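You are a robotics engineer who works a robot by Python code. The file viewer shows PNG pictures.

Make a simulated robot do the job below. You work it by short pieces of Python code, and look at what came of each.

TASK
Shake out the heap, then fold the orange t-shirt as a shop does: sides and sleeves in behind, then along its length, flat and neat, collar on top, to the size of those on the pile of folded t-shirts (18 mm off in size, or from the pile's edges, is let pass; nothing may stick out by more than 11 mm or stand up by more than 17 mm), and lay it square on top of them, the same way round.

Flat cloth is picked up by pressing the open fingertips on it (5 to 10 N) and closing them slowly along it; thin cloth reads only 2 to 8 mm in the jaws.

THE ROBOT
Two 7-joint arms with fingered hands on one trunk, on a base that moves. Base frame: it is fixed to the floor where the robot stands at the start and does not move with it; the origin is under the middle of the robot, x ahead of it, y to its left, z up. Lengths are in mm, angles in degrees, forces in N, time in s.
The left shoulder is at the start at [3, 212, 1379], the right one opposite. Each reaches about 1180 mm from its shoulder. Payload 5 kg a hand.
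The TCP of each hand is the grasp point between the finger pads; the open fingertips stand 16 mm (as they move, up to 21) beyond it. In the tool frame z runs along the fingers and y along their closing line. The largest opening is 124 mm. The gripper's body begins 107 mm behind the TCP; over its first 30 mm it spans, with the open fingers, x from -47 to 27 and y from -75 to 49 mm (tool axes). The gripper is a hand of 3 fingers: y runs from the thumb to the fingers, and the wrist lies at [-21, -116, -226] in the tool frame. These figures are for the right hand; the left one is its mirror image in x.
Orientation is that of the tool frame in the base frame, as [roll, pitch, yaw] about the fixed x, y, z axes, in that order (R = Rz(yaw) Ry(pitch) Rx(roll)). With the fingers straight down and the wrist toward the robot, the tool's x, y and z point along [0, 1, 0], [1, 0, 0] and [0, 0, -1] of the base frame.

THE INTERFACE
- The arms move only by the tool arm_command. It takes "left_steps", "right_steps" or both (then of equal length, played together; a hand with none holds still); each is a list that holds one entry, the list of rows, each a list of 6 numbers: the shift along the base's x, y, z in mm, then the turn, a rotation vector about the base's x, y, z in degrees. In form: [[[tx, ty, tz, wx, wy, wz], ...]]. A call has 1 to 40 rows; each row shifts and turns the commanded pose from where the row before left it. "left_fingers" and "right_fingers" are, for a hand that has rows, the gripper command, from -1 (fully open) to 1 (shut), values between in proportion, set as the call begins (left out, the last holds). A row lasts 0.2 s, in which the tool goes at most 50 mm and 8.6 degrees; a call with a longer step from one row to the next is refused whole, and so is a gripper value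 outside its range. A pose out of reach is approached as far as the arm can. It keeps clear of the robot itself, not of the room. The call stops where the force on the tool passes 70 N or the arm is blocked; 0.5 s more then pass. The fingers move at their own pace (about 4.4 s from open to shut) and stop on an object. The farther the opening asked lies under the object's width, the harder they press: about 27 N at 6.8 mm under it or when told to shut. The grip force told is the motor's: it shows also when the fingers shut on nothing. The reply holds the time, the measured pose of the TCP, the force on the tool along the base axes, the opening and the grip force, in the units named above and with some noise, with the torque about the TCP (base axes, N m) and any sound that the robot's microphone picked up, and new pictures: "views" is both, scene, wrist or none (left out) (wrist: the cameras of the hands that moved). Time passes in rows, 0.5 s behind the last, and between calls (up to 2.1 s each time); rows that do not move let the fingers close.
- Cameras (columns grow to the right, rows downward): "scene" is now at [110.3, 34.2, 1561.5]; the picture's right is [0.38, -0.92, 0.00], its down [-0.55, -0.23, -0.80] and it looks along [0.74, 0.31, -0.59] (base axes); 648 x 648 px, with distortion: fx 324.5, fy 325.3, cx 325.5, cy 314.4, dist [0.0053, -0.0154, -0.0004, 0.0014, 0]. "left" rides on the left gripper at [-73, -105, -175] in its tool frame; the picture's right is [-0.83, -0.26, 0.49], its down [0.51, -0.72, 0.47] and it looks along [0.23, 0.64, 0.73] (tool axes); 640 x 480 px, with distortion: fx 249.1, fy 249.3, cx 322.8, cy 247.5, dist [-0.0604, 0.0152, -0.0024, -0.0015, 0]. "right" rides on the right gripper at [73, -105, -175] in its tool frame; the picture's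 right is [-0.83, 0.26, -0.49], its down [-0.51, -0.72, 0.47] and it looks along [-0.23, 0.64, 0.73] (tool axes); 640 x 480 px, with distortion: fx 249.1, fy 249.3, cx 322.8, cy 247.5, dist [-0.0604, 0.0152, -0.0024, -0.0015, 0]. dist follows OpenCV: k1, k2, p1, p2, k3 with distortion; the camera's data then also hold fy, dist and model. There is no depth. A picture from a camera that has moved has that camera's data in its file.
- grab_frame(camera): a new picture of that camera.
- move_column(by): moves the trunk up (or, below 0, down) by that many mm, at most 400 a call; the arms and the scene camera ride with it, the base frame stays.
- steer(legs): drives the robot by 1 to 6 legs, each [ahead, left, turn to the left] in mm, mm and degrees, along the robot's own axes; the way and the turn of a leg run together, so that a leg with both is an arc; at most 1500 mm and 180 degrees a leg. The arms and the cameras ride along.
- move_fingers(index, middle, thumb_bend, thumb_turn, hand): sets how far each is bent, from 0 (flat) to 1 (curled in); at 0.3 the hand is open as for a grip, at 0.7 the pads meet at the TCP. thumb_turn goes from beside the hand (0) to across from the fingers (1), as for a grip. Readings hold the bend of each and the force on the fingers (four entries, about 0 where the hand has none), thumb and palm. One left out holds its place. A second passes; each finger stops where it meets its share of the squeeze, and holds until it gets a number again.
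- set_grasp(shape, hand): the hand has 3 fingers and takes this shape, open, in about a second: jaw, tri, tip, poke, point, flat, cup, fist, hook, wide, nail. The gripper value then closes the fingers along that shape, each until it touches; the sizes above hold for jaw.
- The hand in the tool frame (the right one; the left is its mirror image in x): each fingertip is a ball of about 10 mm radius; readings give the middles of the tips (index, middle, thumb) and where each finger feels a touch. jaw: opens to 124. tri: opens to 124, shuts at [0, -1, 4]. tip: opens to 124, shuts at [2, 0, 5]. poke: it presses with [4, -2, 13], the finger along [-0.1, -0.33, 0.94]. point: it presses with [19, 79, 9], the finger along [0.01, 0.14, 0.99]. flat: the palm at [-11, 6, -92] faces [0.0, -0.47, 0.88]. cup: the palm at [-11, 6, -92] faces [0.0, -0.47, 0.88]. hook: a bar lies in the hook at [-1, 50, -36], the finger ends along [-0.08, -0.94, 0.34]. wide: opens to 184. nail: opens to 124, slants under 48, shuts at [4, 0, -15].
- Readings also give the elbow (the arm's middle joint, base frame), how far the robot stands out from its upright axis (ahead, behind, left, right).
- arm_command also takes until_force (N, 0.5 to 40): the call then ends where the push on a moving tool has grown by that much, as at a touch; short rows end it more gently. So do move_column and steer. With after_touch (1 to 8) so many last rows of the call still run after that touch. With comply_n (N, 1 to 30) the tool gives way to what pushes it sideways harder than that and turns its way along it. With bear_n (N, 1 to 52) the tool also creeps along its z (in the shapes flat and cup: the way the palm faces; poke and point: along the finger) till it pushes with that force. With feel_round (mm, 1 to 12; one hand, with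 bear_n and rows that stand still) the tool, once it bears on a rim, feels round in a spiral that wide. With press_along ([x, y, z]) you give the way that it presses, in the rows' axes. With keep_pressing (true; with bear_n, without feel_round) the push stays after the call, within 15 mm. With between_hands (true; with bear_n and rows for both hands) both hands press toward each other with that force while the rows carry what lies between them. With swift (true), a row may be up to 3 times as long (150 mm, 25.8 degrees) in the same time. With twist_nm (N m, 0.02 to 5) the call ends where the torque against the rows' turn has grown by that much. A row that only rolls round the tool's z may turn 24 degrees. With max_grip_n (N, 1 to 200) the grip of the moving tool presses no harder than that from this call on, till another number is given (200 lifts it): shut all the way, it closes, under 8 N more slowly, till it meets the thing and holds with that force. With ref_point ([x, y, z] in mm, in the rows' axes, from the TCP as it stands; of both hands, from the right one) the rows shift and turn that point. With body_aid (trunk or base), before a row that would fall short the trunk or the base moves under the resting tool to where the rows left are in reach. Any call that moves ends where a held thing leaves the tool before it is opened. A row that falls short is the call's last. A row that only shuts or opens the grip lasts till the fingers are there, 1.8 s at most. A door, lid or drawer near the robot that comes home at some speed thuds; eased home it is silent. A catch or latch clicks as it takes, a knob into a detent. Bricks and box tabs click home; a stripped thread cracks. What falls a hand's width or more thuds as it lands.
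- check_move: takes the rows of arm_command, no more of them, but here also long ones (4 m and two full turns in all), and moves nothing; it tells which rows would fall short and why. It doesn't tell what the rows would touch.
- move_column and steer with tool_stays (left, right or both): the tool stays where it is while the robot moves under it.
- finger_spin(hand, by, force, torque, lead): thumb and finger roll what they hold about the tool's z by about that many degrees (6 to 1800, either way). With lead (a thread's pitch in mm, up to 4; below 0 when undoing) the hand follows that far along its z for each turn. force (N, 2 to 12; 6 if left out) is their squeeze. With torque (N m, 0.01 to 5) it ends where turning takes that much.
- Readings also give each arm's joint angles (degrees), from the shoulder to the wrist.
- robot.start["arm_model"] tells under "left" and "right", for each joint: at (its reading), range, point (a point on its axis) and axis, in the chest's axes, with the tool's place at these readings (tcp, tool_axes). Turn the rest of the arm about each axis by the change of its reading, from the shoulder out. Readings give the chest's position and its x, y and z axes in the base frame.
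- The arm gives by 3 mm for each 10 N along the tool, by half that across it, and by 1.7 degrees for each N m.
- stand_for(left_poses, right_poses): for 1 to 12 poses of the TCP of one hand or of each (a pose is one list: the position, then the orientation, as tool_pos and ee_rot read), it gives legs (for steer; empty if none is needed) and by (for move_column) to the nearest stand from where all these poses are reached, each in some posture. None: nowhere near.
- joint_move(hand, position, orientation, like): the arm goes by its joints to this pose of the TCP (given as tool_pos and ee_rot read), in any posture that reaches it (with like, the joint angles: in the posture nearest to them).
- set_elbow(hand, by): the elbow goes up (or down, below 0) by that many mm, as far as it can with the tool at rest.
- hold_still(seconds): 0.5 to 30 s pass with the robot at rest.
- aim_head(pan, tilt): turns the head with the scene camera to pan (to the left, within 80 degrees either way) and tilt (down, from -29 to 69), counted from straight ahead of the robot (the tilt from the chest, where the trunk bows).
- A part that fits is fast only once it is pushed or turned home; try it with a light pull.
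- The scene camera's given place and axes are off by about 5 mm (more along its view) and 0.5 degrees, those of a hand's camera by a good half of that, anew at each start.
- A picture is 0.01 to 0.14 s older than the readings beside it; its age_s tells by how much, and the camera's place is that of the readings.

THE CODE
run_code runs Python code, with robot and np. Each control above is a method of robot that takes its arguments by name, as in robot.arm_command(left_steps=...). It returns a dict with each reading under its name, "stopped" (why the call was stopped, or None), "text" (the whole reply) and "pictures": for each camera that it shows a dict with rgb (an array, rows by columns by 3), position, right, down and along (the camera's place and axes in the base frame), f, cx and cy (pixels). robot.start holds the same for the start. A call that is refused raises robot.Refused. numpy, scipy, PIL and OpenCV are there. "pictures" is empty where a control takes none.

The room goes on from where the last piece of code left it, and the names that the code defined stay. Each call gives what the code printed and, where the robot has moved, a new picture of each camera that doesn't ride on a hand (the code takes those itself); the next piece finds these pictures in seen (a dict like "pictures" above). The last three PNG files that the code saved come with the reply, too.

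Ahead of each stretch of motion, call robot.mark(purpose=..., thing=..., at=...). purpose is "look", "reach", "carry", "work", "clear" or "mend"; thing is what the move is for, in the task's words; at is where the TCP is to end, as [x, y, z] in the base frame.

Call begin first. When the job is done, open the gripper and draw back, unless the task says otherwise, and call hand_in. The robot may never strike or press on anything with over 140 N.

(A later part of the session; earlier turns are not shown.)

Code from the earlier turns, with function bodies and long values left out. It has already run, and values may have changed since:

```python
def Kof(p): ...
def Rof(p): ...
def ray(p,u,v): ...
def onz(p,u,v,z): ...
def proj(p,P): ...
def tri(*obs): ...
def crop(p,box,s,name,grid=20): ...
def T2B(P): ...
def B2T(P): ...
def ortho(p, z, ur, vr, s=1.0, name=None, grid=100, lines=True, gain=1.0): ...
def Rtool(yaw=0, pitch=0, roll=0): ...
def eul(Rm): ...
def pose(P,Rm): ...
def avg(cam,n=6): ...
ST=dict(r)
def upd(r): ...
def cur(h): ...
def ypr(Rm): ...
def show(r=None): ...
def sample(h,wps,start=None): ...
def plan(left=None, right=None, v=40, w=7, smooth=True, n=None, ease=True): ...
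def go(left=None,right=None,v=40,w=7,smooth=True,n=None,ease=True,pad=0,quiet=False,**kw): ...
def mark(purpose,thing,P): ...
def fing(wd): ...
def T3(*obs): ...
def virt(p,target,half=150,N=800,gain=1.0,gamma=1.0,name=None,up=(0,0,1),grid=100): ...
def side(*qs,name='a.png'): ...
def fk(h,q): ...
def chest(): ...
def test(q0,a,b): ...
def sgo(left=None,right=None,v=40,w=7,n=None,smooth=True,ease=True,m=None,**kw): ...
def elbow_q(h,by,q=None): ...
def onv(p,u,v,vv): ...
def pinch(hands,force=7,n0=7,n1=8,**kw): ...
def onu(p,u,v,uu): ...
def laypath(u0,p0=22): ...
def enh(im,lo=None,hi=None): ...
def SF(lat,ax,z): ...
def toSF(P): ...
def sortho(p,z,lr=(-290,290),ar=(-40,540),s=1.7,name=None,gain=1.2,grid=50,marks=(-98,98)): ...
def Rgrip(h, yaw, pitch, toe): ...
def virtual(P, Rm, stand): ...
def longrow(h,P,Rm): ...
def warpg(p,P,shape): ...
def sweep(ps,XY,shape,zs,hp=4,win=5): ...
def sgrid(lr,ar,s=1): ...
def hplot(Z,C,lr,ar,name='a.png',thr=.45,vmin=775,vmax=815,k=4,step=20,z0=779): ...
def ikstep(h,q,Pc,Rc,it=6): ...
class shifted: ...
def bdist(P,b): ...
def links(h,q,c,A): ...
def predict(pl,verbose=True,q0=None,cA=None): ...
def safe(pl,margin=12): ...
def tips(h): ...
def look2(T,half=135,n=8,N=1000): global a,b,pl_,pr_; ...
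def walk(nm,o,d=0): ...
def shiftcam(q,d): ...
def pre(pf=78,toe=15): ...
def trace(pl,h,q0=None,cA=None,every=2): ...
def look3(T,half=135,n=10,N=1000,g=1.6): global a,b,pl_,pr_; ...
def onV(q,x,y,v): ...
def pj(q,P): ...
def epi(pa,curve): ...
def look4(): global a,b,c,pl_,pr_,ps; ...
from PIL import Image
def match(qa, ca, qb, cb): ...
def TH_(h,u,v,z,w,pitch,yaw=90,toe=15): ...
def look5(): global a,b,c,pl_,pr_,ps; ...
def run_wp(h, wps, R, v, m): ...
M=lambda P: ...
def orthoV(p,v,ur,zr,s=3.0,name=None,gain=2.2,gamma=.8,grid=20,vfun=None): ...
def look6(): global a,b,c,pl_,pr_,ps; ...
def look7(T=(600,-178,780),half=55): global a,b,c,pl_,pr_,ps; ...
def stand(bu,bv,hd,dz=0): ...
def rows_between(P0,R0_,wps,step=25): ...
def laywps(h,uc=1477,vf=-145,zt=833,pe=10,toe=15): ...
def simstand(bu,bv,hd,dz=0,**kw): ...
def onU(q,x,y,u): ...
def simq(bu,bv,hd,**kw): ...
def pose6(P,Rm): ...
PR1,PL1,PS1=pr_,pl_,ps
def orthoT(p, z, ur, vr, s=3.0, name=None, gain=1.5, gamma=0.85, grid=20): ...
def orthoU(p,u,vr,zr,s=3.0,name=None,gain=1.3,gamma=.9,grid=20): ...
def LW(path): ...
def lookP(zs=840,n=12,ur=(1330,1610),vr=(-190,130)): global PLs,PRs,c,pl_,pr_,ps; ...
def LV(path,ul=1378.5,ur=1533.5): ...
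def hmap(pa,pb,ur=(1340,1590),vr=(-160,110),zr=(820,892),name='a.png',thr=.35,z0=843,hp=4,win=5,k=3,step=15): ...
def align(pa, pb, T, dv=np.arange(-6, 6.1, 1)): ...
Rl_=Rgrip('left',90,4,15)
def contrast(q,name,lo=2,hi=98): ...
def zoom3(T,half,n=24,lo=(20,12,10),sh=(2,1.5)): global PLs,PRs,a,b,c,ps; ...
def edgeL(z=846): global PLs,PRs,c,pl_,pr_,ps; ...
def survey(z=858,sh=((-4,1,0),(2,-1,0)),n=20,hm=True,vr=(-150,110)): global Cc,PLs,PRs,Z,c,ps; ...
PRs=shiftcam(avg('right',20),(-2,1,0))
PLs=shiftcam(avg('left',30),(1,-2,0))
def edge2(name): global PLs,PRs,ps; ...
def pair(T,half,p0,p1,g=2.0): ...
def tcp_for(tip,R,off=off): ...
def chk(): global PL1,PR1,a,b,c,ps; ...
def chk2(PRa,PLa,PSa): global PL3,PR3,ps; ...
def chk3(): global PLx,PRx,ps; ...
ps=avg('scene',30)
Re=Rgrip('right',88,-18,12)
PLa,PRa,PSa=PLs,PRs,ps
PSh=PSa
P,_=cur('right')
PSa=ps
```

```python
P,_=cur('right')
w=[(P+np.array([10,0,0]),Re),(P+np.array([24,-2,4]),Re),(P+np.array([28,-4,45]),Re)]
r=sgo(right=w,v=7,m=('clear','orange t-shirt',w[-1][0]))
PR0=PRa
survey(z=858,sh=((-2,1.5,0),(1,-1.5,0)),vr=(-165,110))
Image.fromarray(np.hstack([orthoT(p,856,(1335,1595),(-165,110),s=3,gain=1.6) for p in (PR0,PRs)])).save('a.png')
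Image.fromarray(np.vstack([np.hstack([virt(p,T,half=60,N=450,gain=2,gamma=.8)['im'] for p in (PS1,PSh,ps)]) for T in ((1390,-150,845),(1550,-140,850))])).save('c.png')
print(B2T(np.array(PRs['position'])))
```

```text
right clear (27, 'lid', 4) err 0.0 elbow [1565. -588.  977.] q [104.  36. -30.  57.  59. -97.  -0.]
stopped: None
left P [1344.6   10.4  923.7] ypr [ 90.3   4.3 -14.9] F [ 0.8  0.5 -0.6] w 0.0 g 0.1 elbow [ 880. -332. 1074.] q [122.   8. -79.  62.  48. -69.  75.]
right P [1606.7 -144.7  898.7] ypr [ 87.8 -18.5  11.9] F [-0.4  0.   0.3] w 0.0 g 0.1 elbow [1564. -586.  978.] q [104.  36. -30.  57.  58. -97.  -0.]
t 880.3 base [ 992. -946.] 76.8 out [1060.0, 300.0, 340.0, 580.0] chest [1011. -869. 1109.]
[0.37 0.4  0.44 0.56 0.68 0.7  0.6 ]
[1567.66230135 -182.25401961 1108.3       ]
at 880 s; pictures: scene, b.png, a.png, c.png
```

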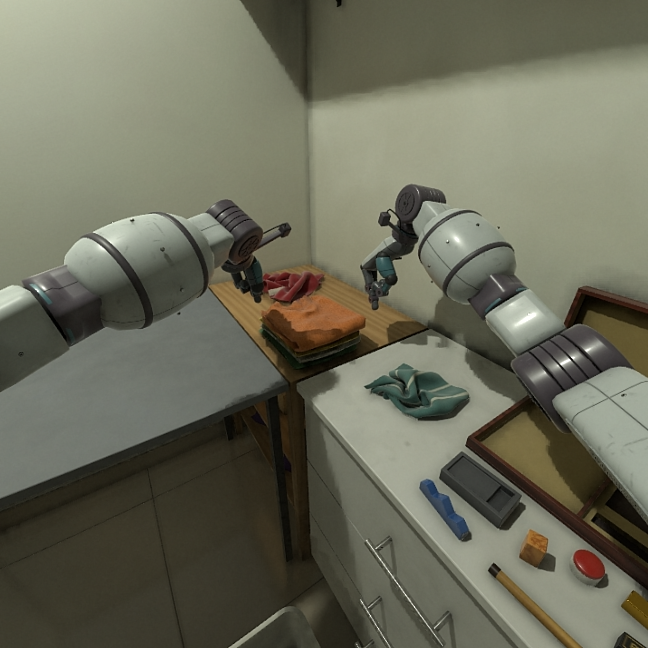

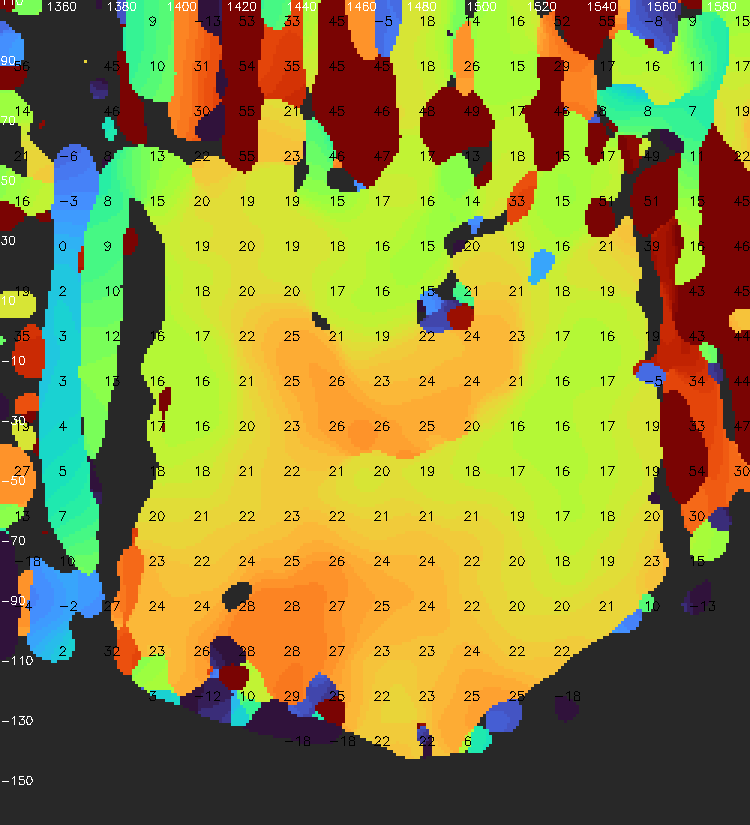

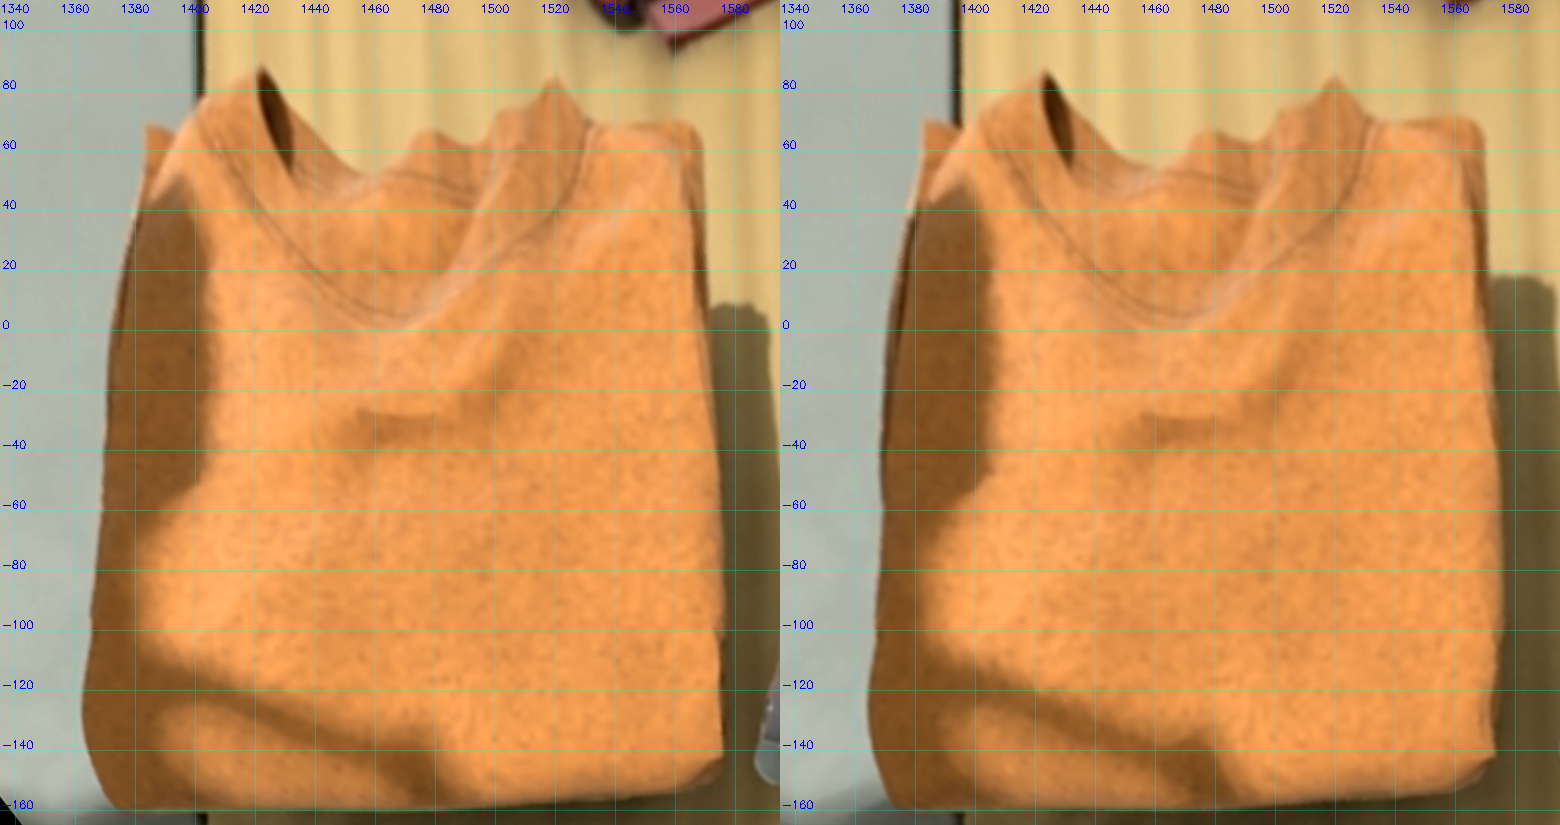

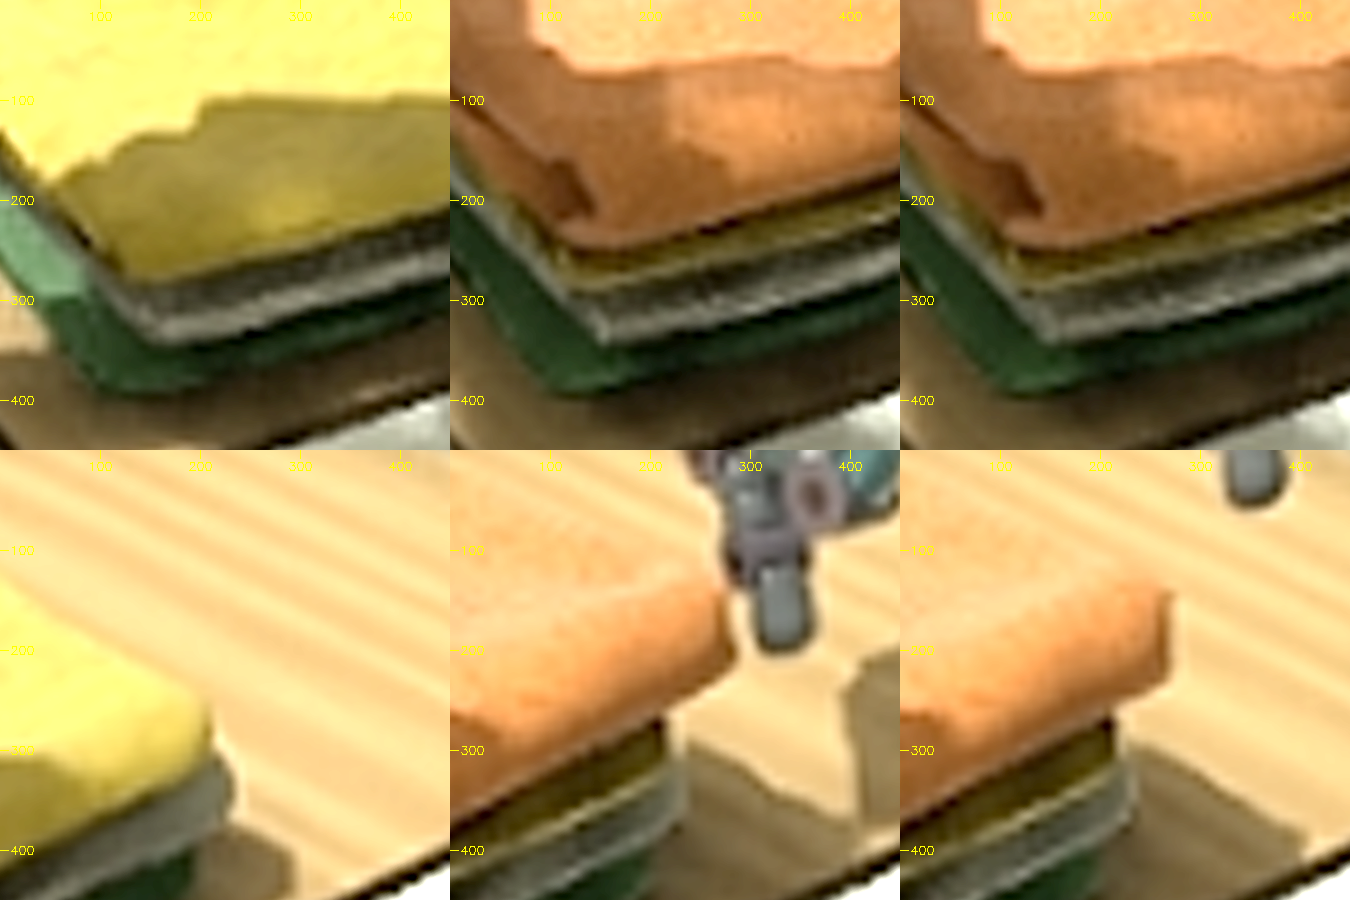

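```python
off=np.array(ST['right_fingertips'][0]);PR0=PRs;PSh=ps
w=[(tcp_for((1600,-104,868),Re,off),Re),(tcp_for((1593,-96,852),Re,off),Re)]
r=sgo(right=w,v=11,m=('work','orange t-shirt',tcp_for((1574,-96,852),Re,off)),quiet=True)
if r:
    r=go(right=[(tcp_for((1573.5,-96,852),Re,off),Re)],v=2.5,ease=False,pad=1,until_force=3)
    print(tips('right'))
    PRm=shiftcam(avg('right',12),(-2,1.5,0))
    P,_=cur('right')
    w=[(P+np.array([10,0,0]),Re),(P+np.array([24,-3,5]),Re),(P+np.array([27,-25,48]),Re)]
    r=sgo(right=w,v=8,m=('clear','orange t-shirt',w[-1][0]))
    survey(z=858,sh=((-2,1.5,0),(1,-1.5,0)),vr=(-165,110))
    Image.fromarray(np.hstack([orthoT(p,856,(1490,1600),(-165,110),s=3.6,gain=1.6) for p in (PR0,PRm,PRs)])).save('a.png')
```

```text
right clear (32, 'lid', 4) err 0.0 elbow [1530. -550.  989.] q [107.  30. -32.  45.  56. -91.  -5.]
stopped: None
left P [1344.6   10.4  923.7] ypr [ 90.3   4.3 -14.9] F [ 0.9  0.5 -0.5] w 0.0 g 0.1 elbow [ 880. -332. 1074.] q [122.   8. -79.  62.  48. -69.  75.]
right P [1580.2  -96.8  855.5] ypr [ 88.  -18.   12.2] F [-0.2  0.1  0.6] w 0.0 g 0.1 elbow [1529. -553.  977.] q [105.  30. -31.  48.  55. -92.  -3.]
t 884.2 base [ 992. -946.] 76.8 out [1060.0, 300.0, 340.0, 540.0] chest [1011. -869. 1109.]
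[[1573.5  -96.7  852.1]
 [1605.1  -85.8  907.4]
 [1583.   -86.3  905.5]]
right clear (44, 'lid', 4) err 0.0 elbow [1549. -566.  995.] q [107.  33. -30.  51.  56. -96.  -3.]
stopped: None
left P [1344.4   10.5  923.6] ypr [ 90.3   4.3 -14.9] F [ 1.   0.1 -0.7] w 0.0 g 0.2 elbow [ 880. -332. 1074.] q [122.   8. -79.  62.  48. -69.  75.]
right P [1606.9 -121.6  902.9] ypr [ 88.3 -18.2  11.8] F [-0.4  0.3  0.1] w 0.0 g 0.0 elbow [1549. -566.  997.] q [107.  33. -31.  50.  57. -96.  -3.]
t 886.8 base [ 992. -946.] 76.9 out [1060.0, 300.0, 340.0, 570.0] chest [1011. -869. 1109.]
[0.37 0.39 0.44 0.56 0.69 0.72 0.61]
at 887 s; pictures: scene, b.png, c.png, a.png
```

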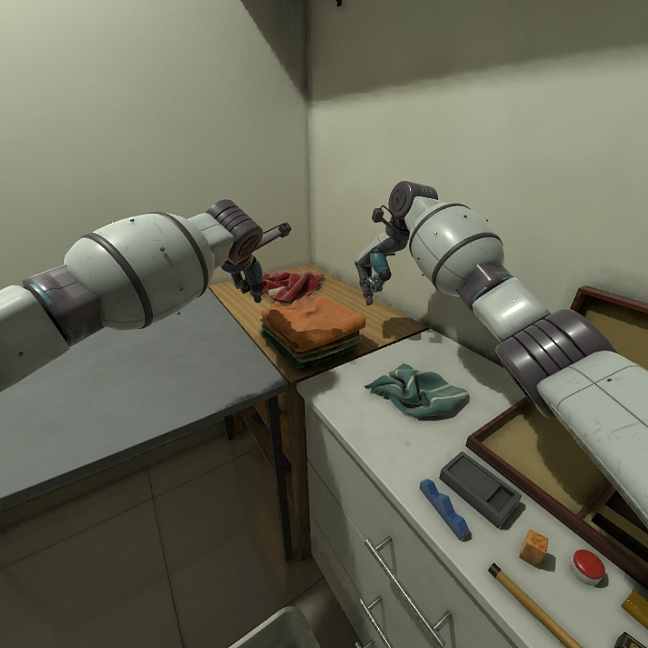

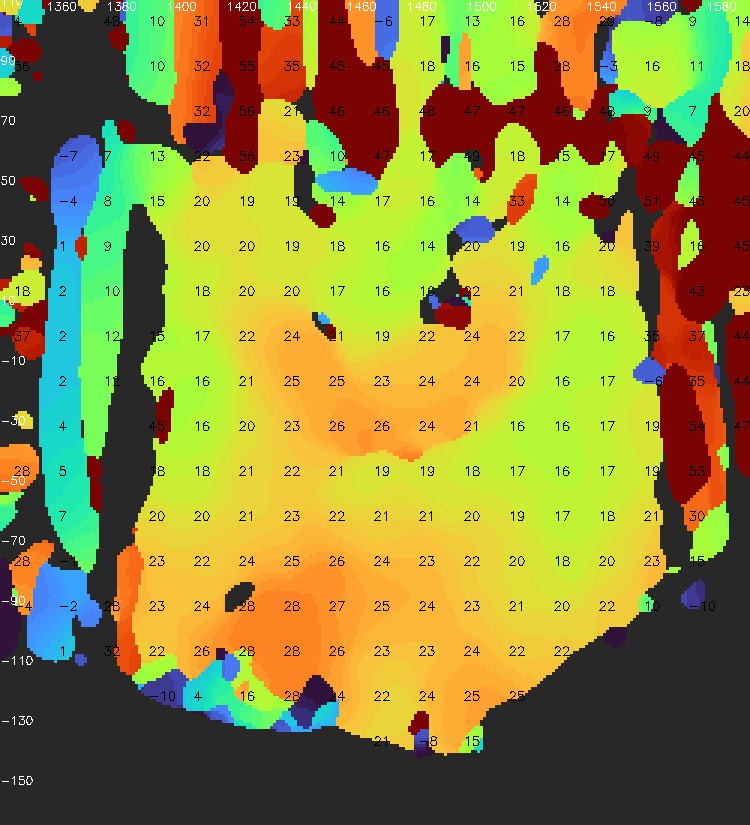

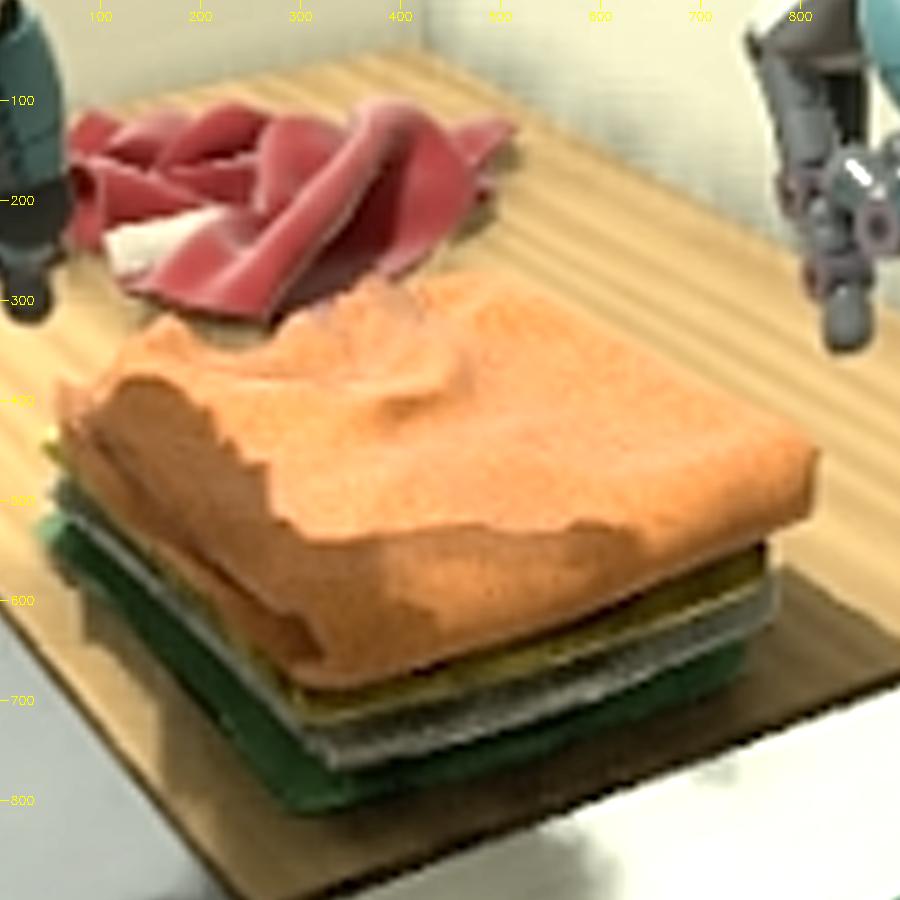

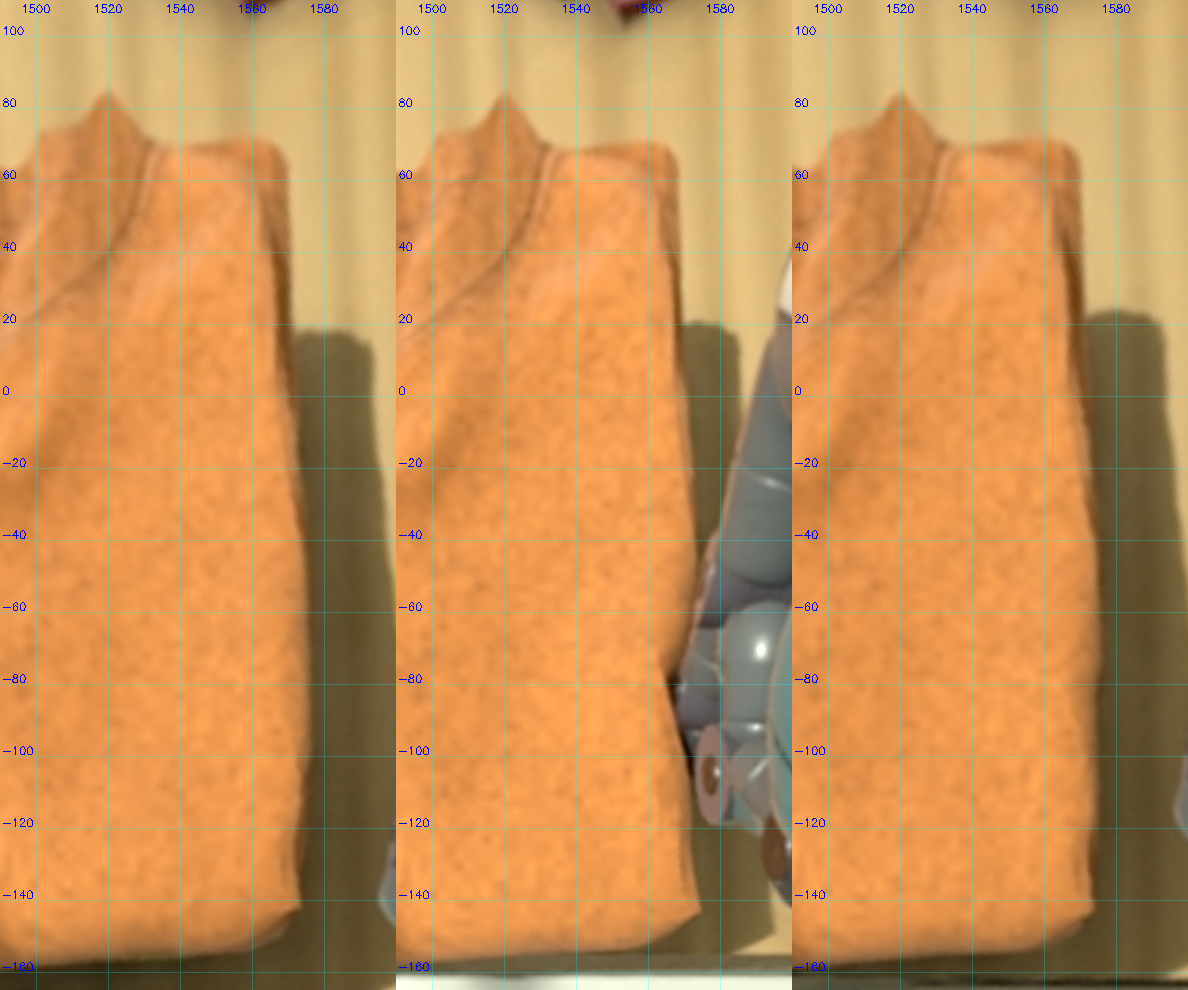

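```python
c=virt(ps,(1530,-110,860),half=80,N=900,gain=1.6,gamma=.9,name='c.png')
a=virt(PRs,(1530,-110,860),half=80,N=900,gain=1.6,name='a.png',up=(0,1,0))
b=virt(PLs,(1440,20,860),half=110,N=900,gain=1.4,name='b.png',up=(0,1,0))
Rf=Rgrip('right',88,-12,8)
for TR,TL in [((1500,-215,1080),(1230,-90,1070)),((1470,-250,1090),(1200,-120,1080))]:
    pl=plan(left=[((1325,-5,985),Rl_),(TL,Rl_)],right=[((1595,-135,975),Re),(TR,Rf)],v=35,w=6);print(safe(pl))
```

```text
left clear (164, 'pile', 10) err 0.0 elbow [ 746. -331. 1135.] q [129.  25. -73.  90.  56. -85.  79.]
right clear (24, 'lid', 2) err 0.0 elbow [1623. -640. 1066.] q [ 116.   47.  -46.   84.   76. -100.   22.]
True
left clear (165, 'pile', 10) err 0.0 elbow [ 712. -337. 1137.] q [129.  29. -72.  97.  57. -88.  81.]
right clear (10, 'lid', 2) err 0.0 elbow [1637. -662. 1075.] q [ 117.   50.  -48.   92.   79. -100.   28.]
too close right
False
at 887 s; pictures: scene, c.png, a.png, b.png
```

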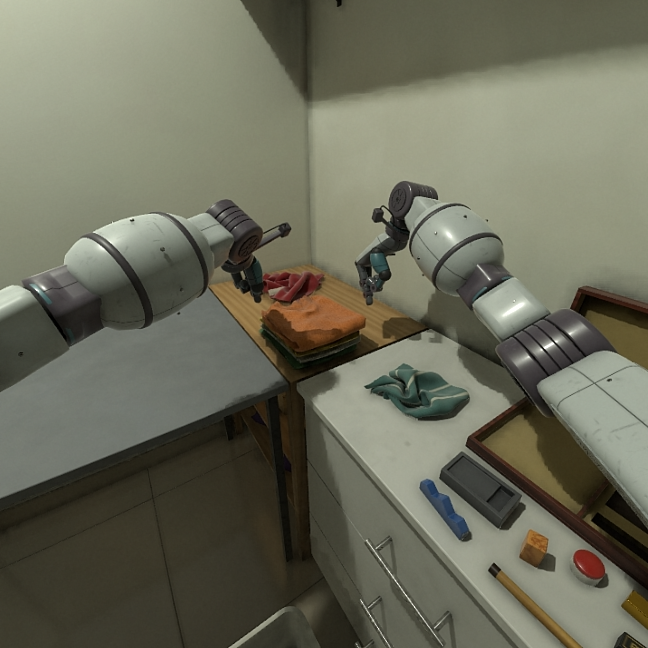

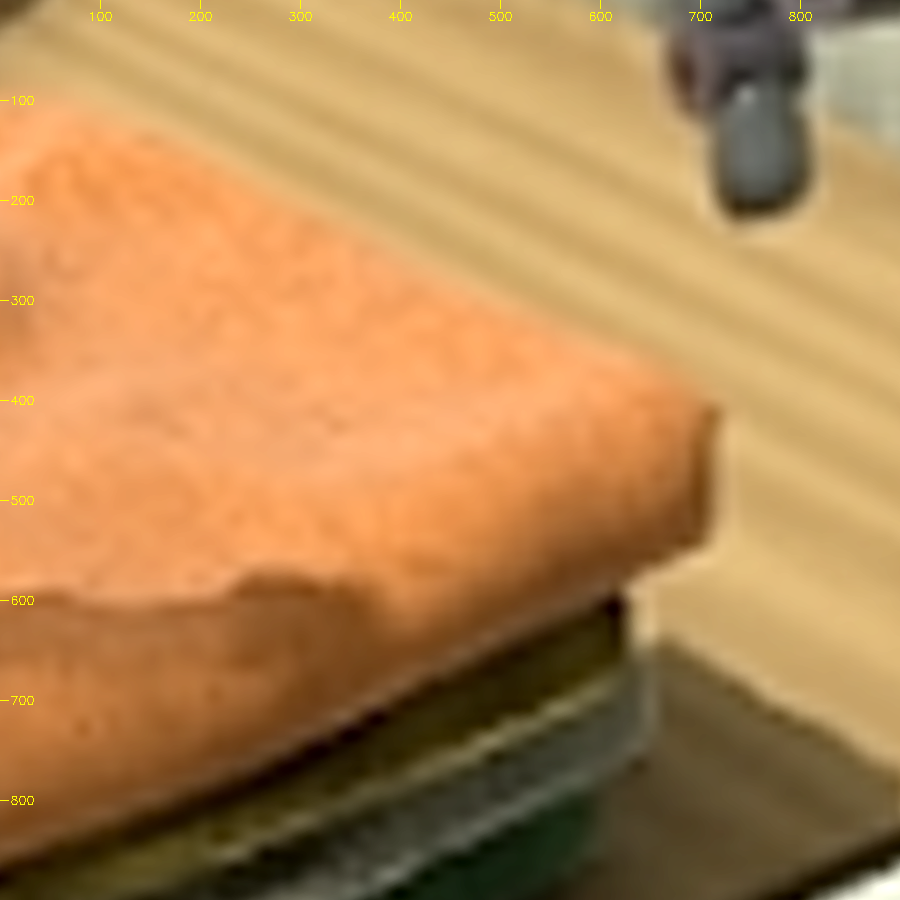

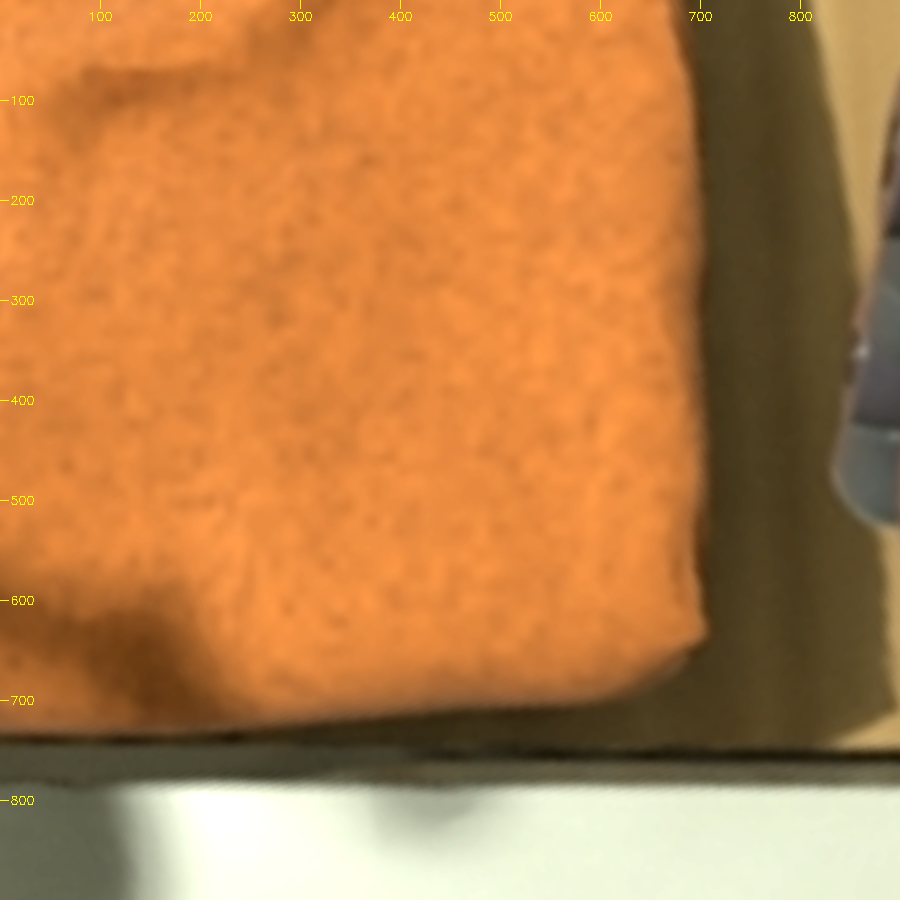

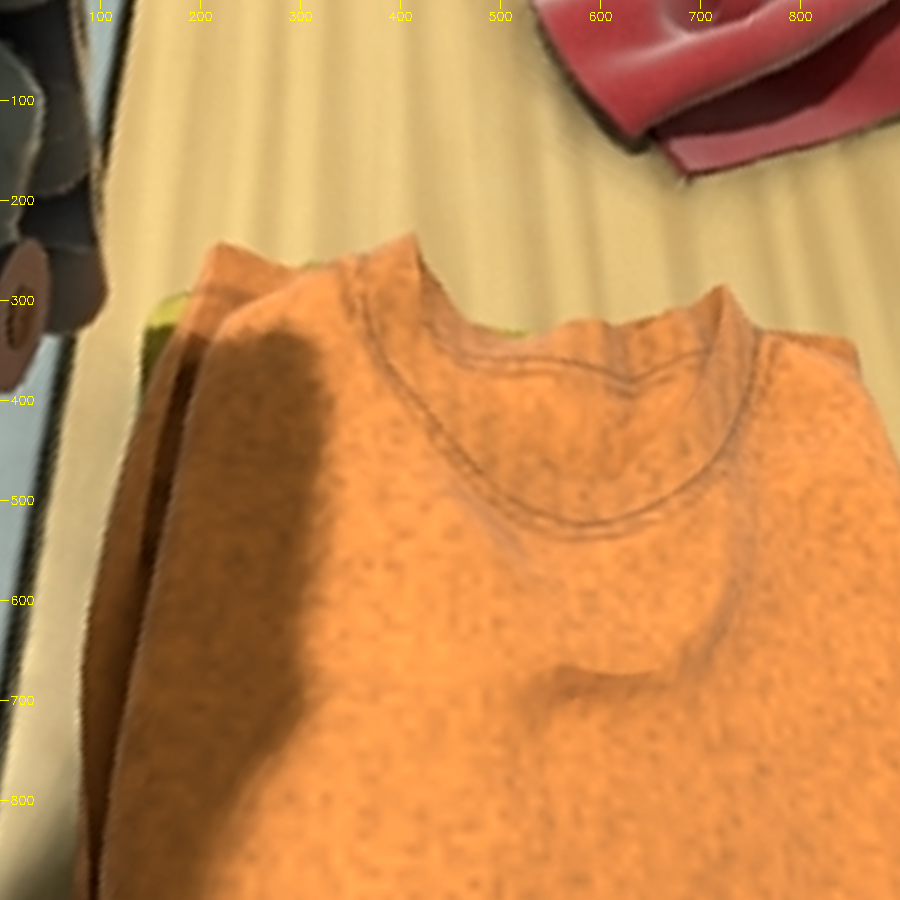

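```python
tp=tips('right')[0];print('tip',tp,pj(c,tp),'seen ~ (762,168)')
print('corner',T3((a,708,636),(c,720,405)))
for x,y in ((620,350),(500,305),(380,250),(250,180),(100,105)): print(onU(c,x,y,1571).round())
print('yellow corner top',onU(c,625,592,1564).round())
print('l tip',T3((b,413,233),(PRs,*pj(PRs,(1423.5,86,856)))))
```

```text
tip [1600.1 -121.5  899.5] [799.01072381 168.47026162] seen ~ (762,168)
corner (array([1571. , -141.4,  868.9]), [3.9, 3.9])
[1571. -107.  866.]
[1571.  -72.  861.]
[1571.  -34.  857.]
[1571.   10.  855.]
[1571.   65.  852.]
yellow corner top [1564. -119.  823.]
l tip (array([1428.3,   78.7,  864.8]), [0.9, 0.9])
at 887 s; pictures: none, as the robot has not moved
```

```python
PSf0=ps
Pr,_=cur('right');Pl,_=cur('left')
mark('clear','orange t-shirt',Pr+np.array([0,0,200]))
r=robot.move_column(by=200);upd(r);show(r)
if not r['stopped']:
    for h in ('left','right'):
        r=robot.set_grasp(shape='jaw',hand=h);upd(r)
    show(r)
    print(tips('left'),tips('right'))
    ps=avg('scene',30);virt(ps,(1465,-40,860),half=170,N=900,gain=1.7,gamma=.9,name='c.png')
    PRs=shiftcam(avg('right',20),(-2,1.5,0));PLs=shiftcam(avg('left',20),(1,-1.5,0))
    Image.fromarray(np.hstack([orthoT(p,856,(1335,1595),(-175,110),s=3,gain=g) for p,g in ((PLs,1.45),(PRs,1.6))])).save('a.png')
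```

```text
stopped: None
left P [1345.3   11.8 1120.9] ypr [ 90.1   4.2 -14.7] F [ 1.   0.5 -0.4] w 0.0 g 0.1 elbow [ 959. -407. 1186.] q [ 95.  -4. -43.  50.  20. -74.  54.]
right P [1607.9 -120.5 1100.8] ypr [ 88.4 -18.2  12.2] F [-0.2  0.3  0.5] w 0.0 g 0.1 elbow [1487. -553. 1234.] q [ 99.  24. -18.  33.  41. -94. -13.]
t 890.0 base [ 992. -946.] 76.9 out [1060.0, 260.0, 280.0, 560.0] chest [1002. -910. 1306.]
stopped: None
left P [1344.9   10.4 1123.1] ypr [ 90.3   4.4 -14.7] F [ 0.9  0.3 -0.5] w 116.3 g 0.1 elbow [ 959. -407. 1187.] q [ 95.  -4. -43.  51.  20. -75.  54.]
right P [1607.6 -121.6 1103. ] ypr [ 88.3 -18.   12.1] F [-0.6 -0.1  0.5] w 116.3 g 0.1 elbow [1487. -553. 1235.] q [ 99.  24. -18.  33.  41. -94. -13.]
t 891.9 base [ 992. -946.] 76.8 out [1100.0, 260.0, 280.0, 560.0] chest [1002. -912. 1305.]
[[1353.6   79.  1125.1]
 [1329.9   82.3 1119.9]
 [1345.6  -61.9 1115.8]] [[1600.9  -55.8 1079.1]
 [1624.   -61.1 1073.4]
 [1604.  -187.4 1122. ]]
at 904 s; pictures: scene, c.png, a.png
```

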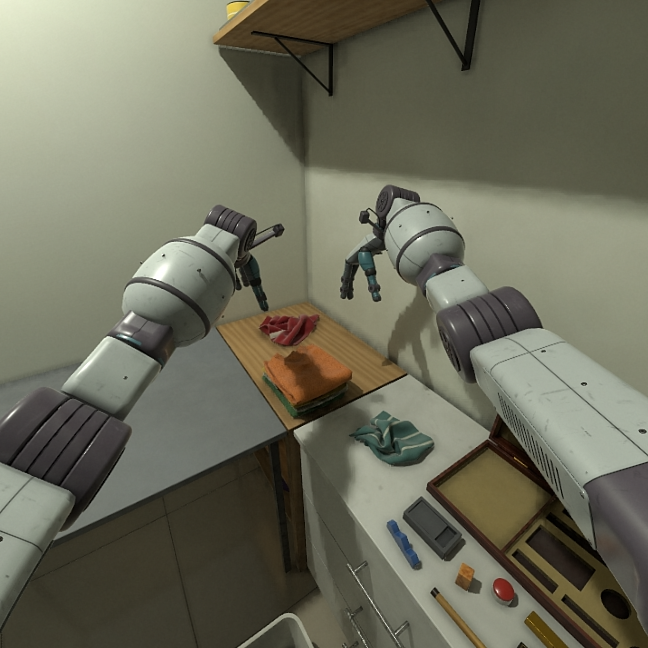

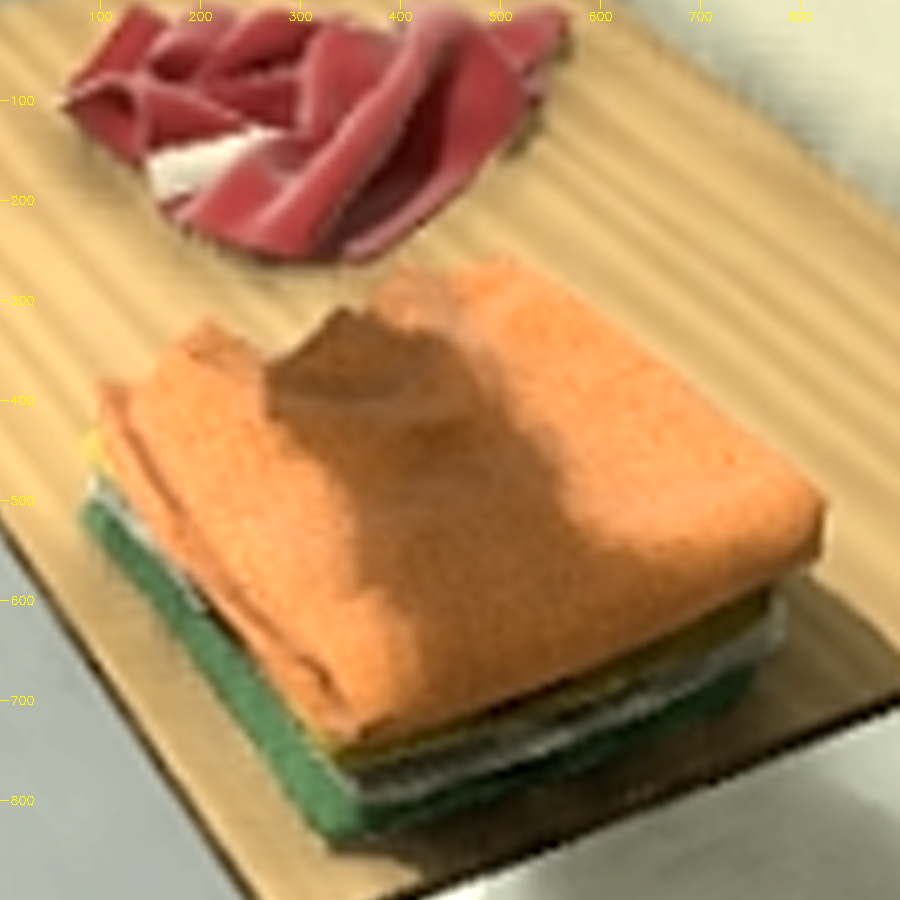

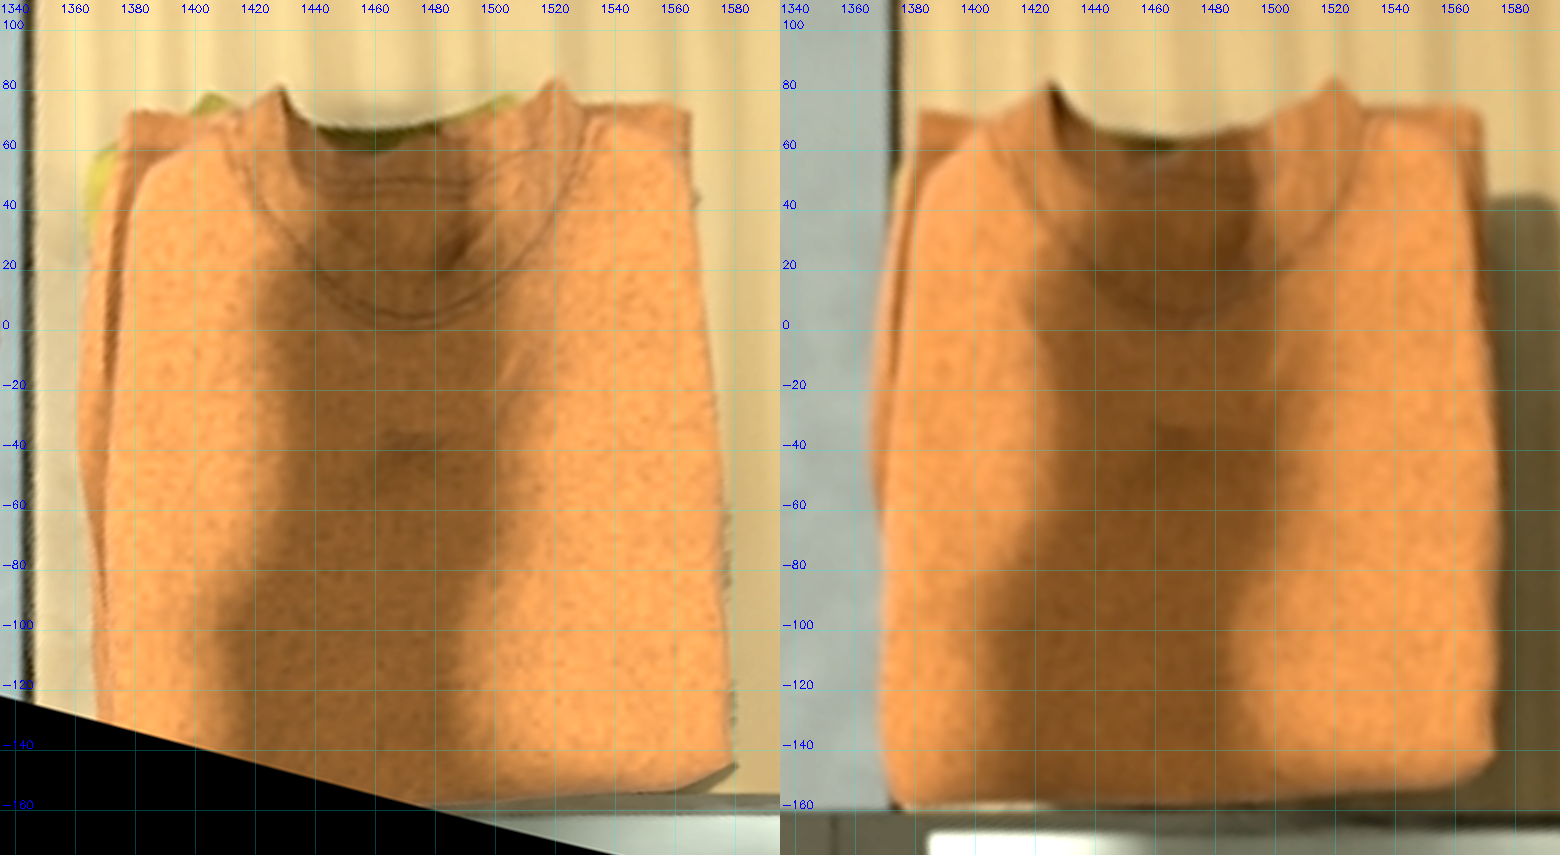

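Request:
hand_in()

```text
Handed in.
```

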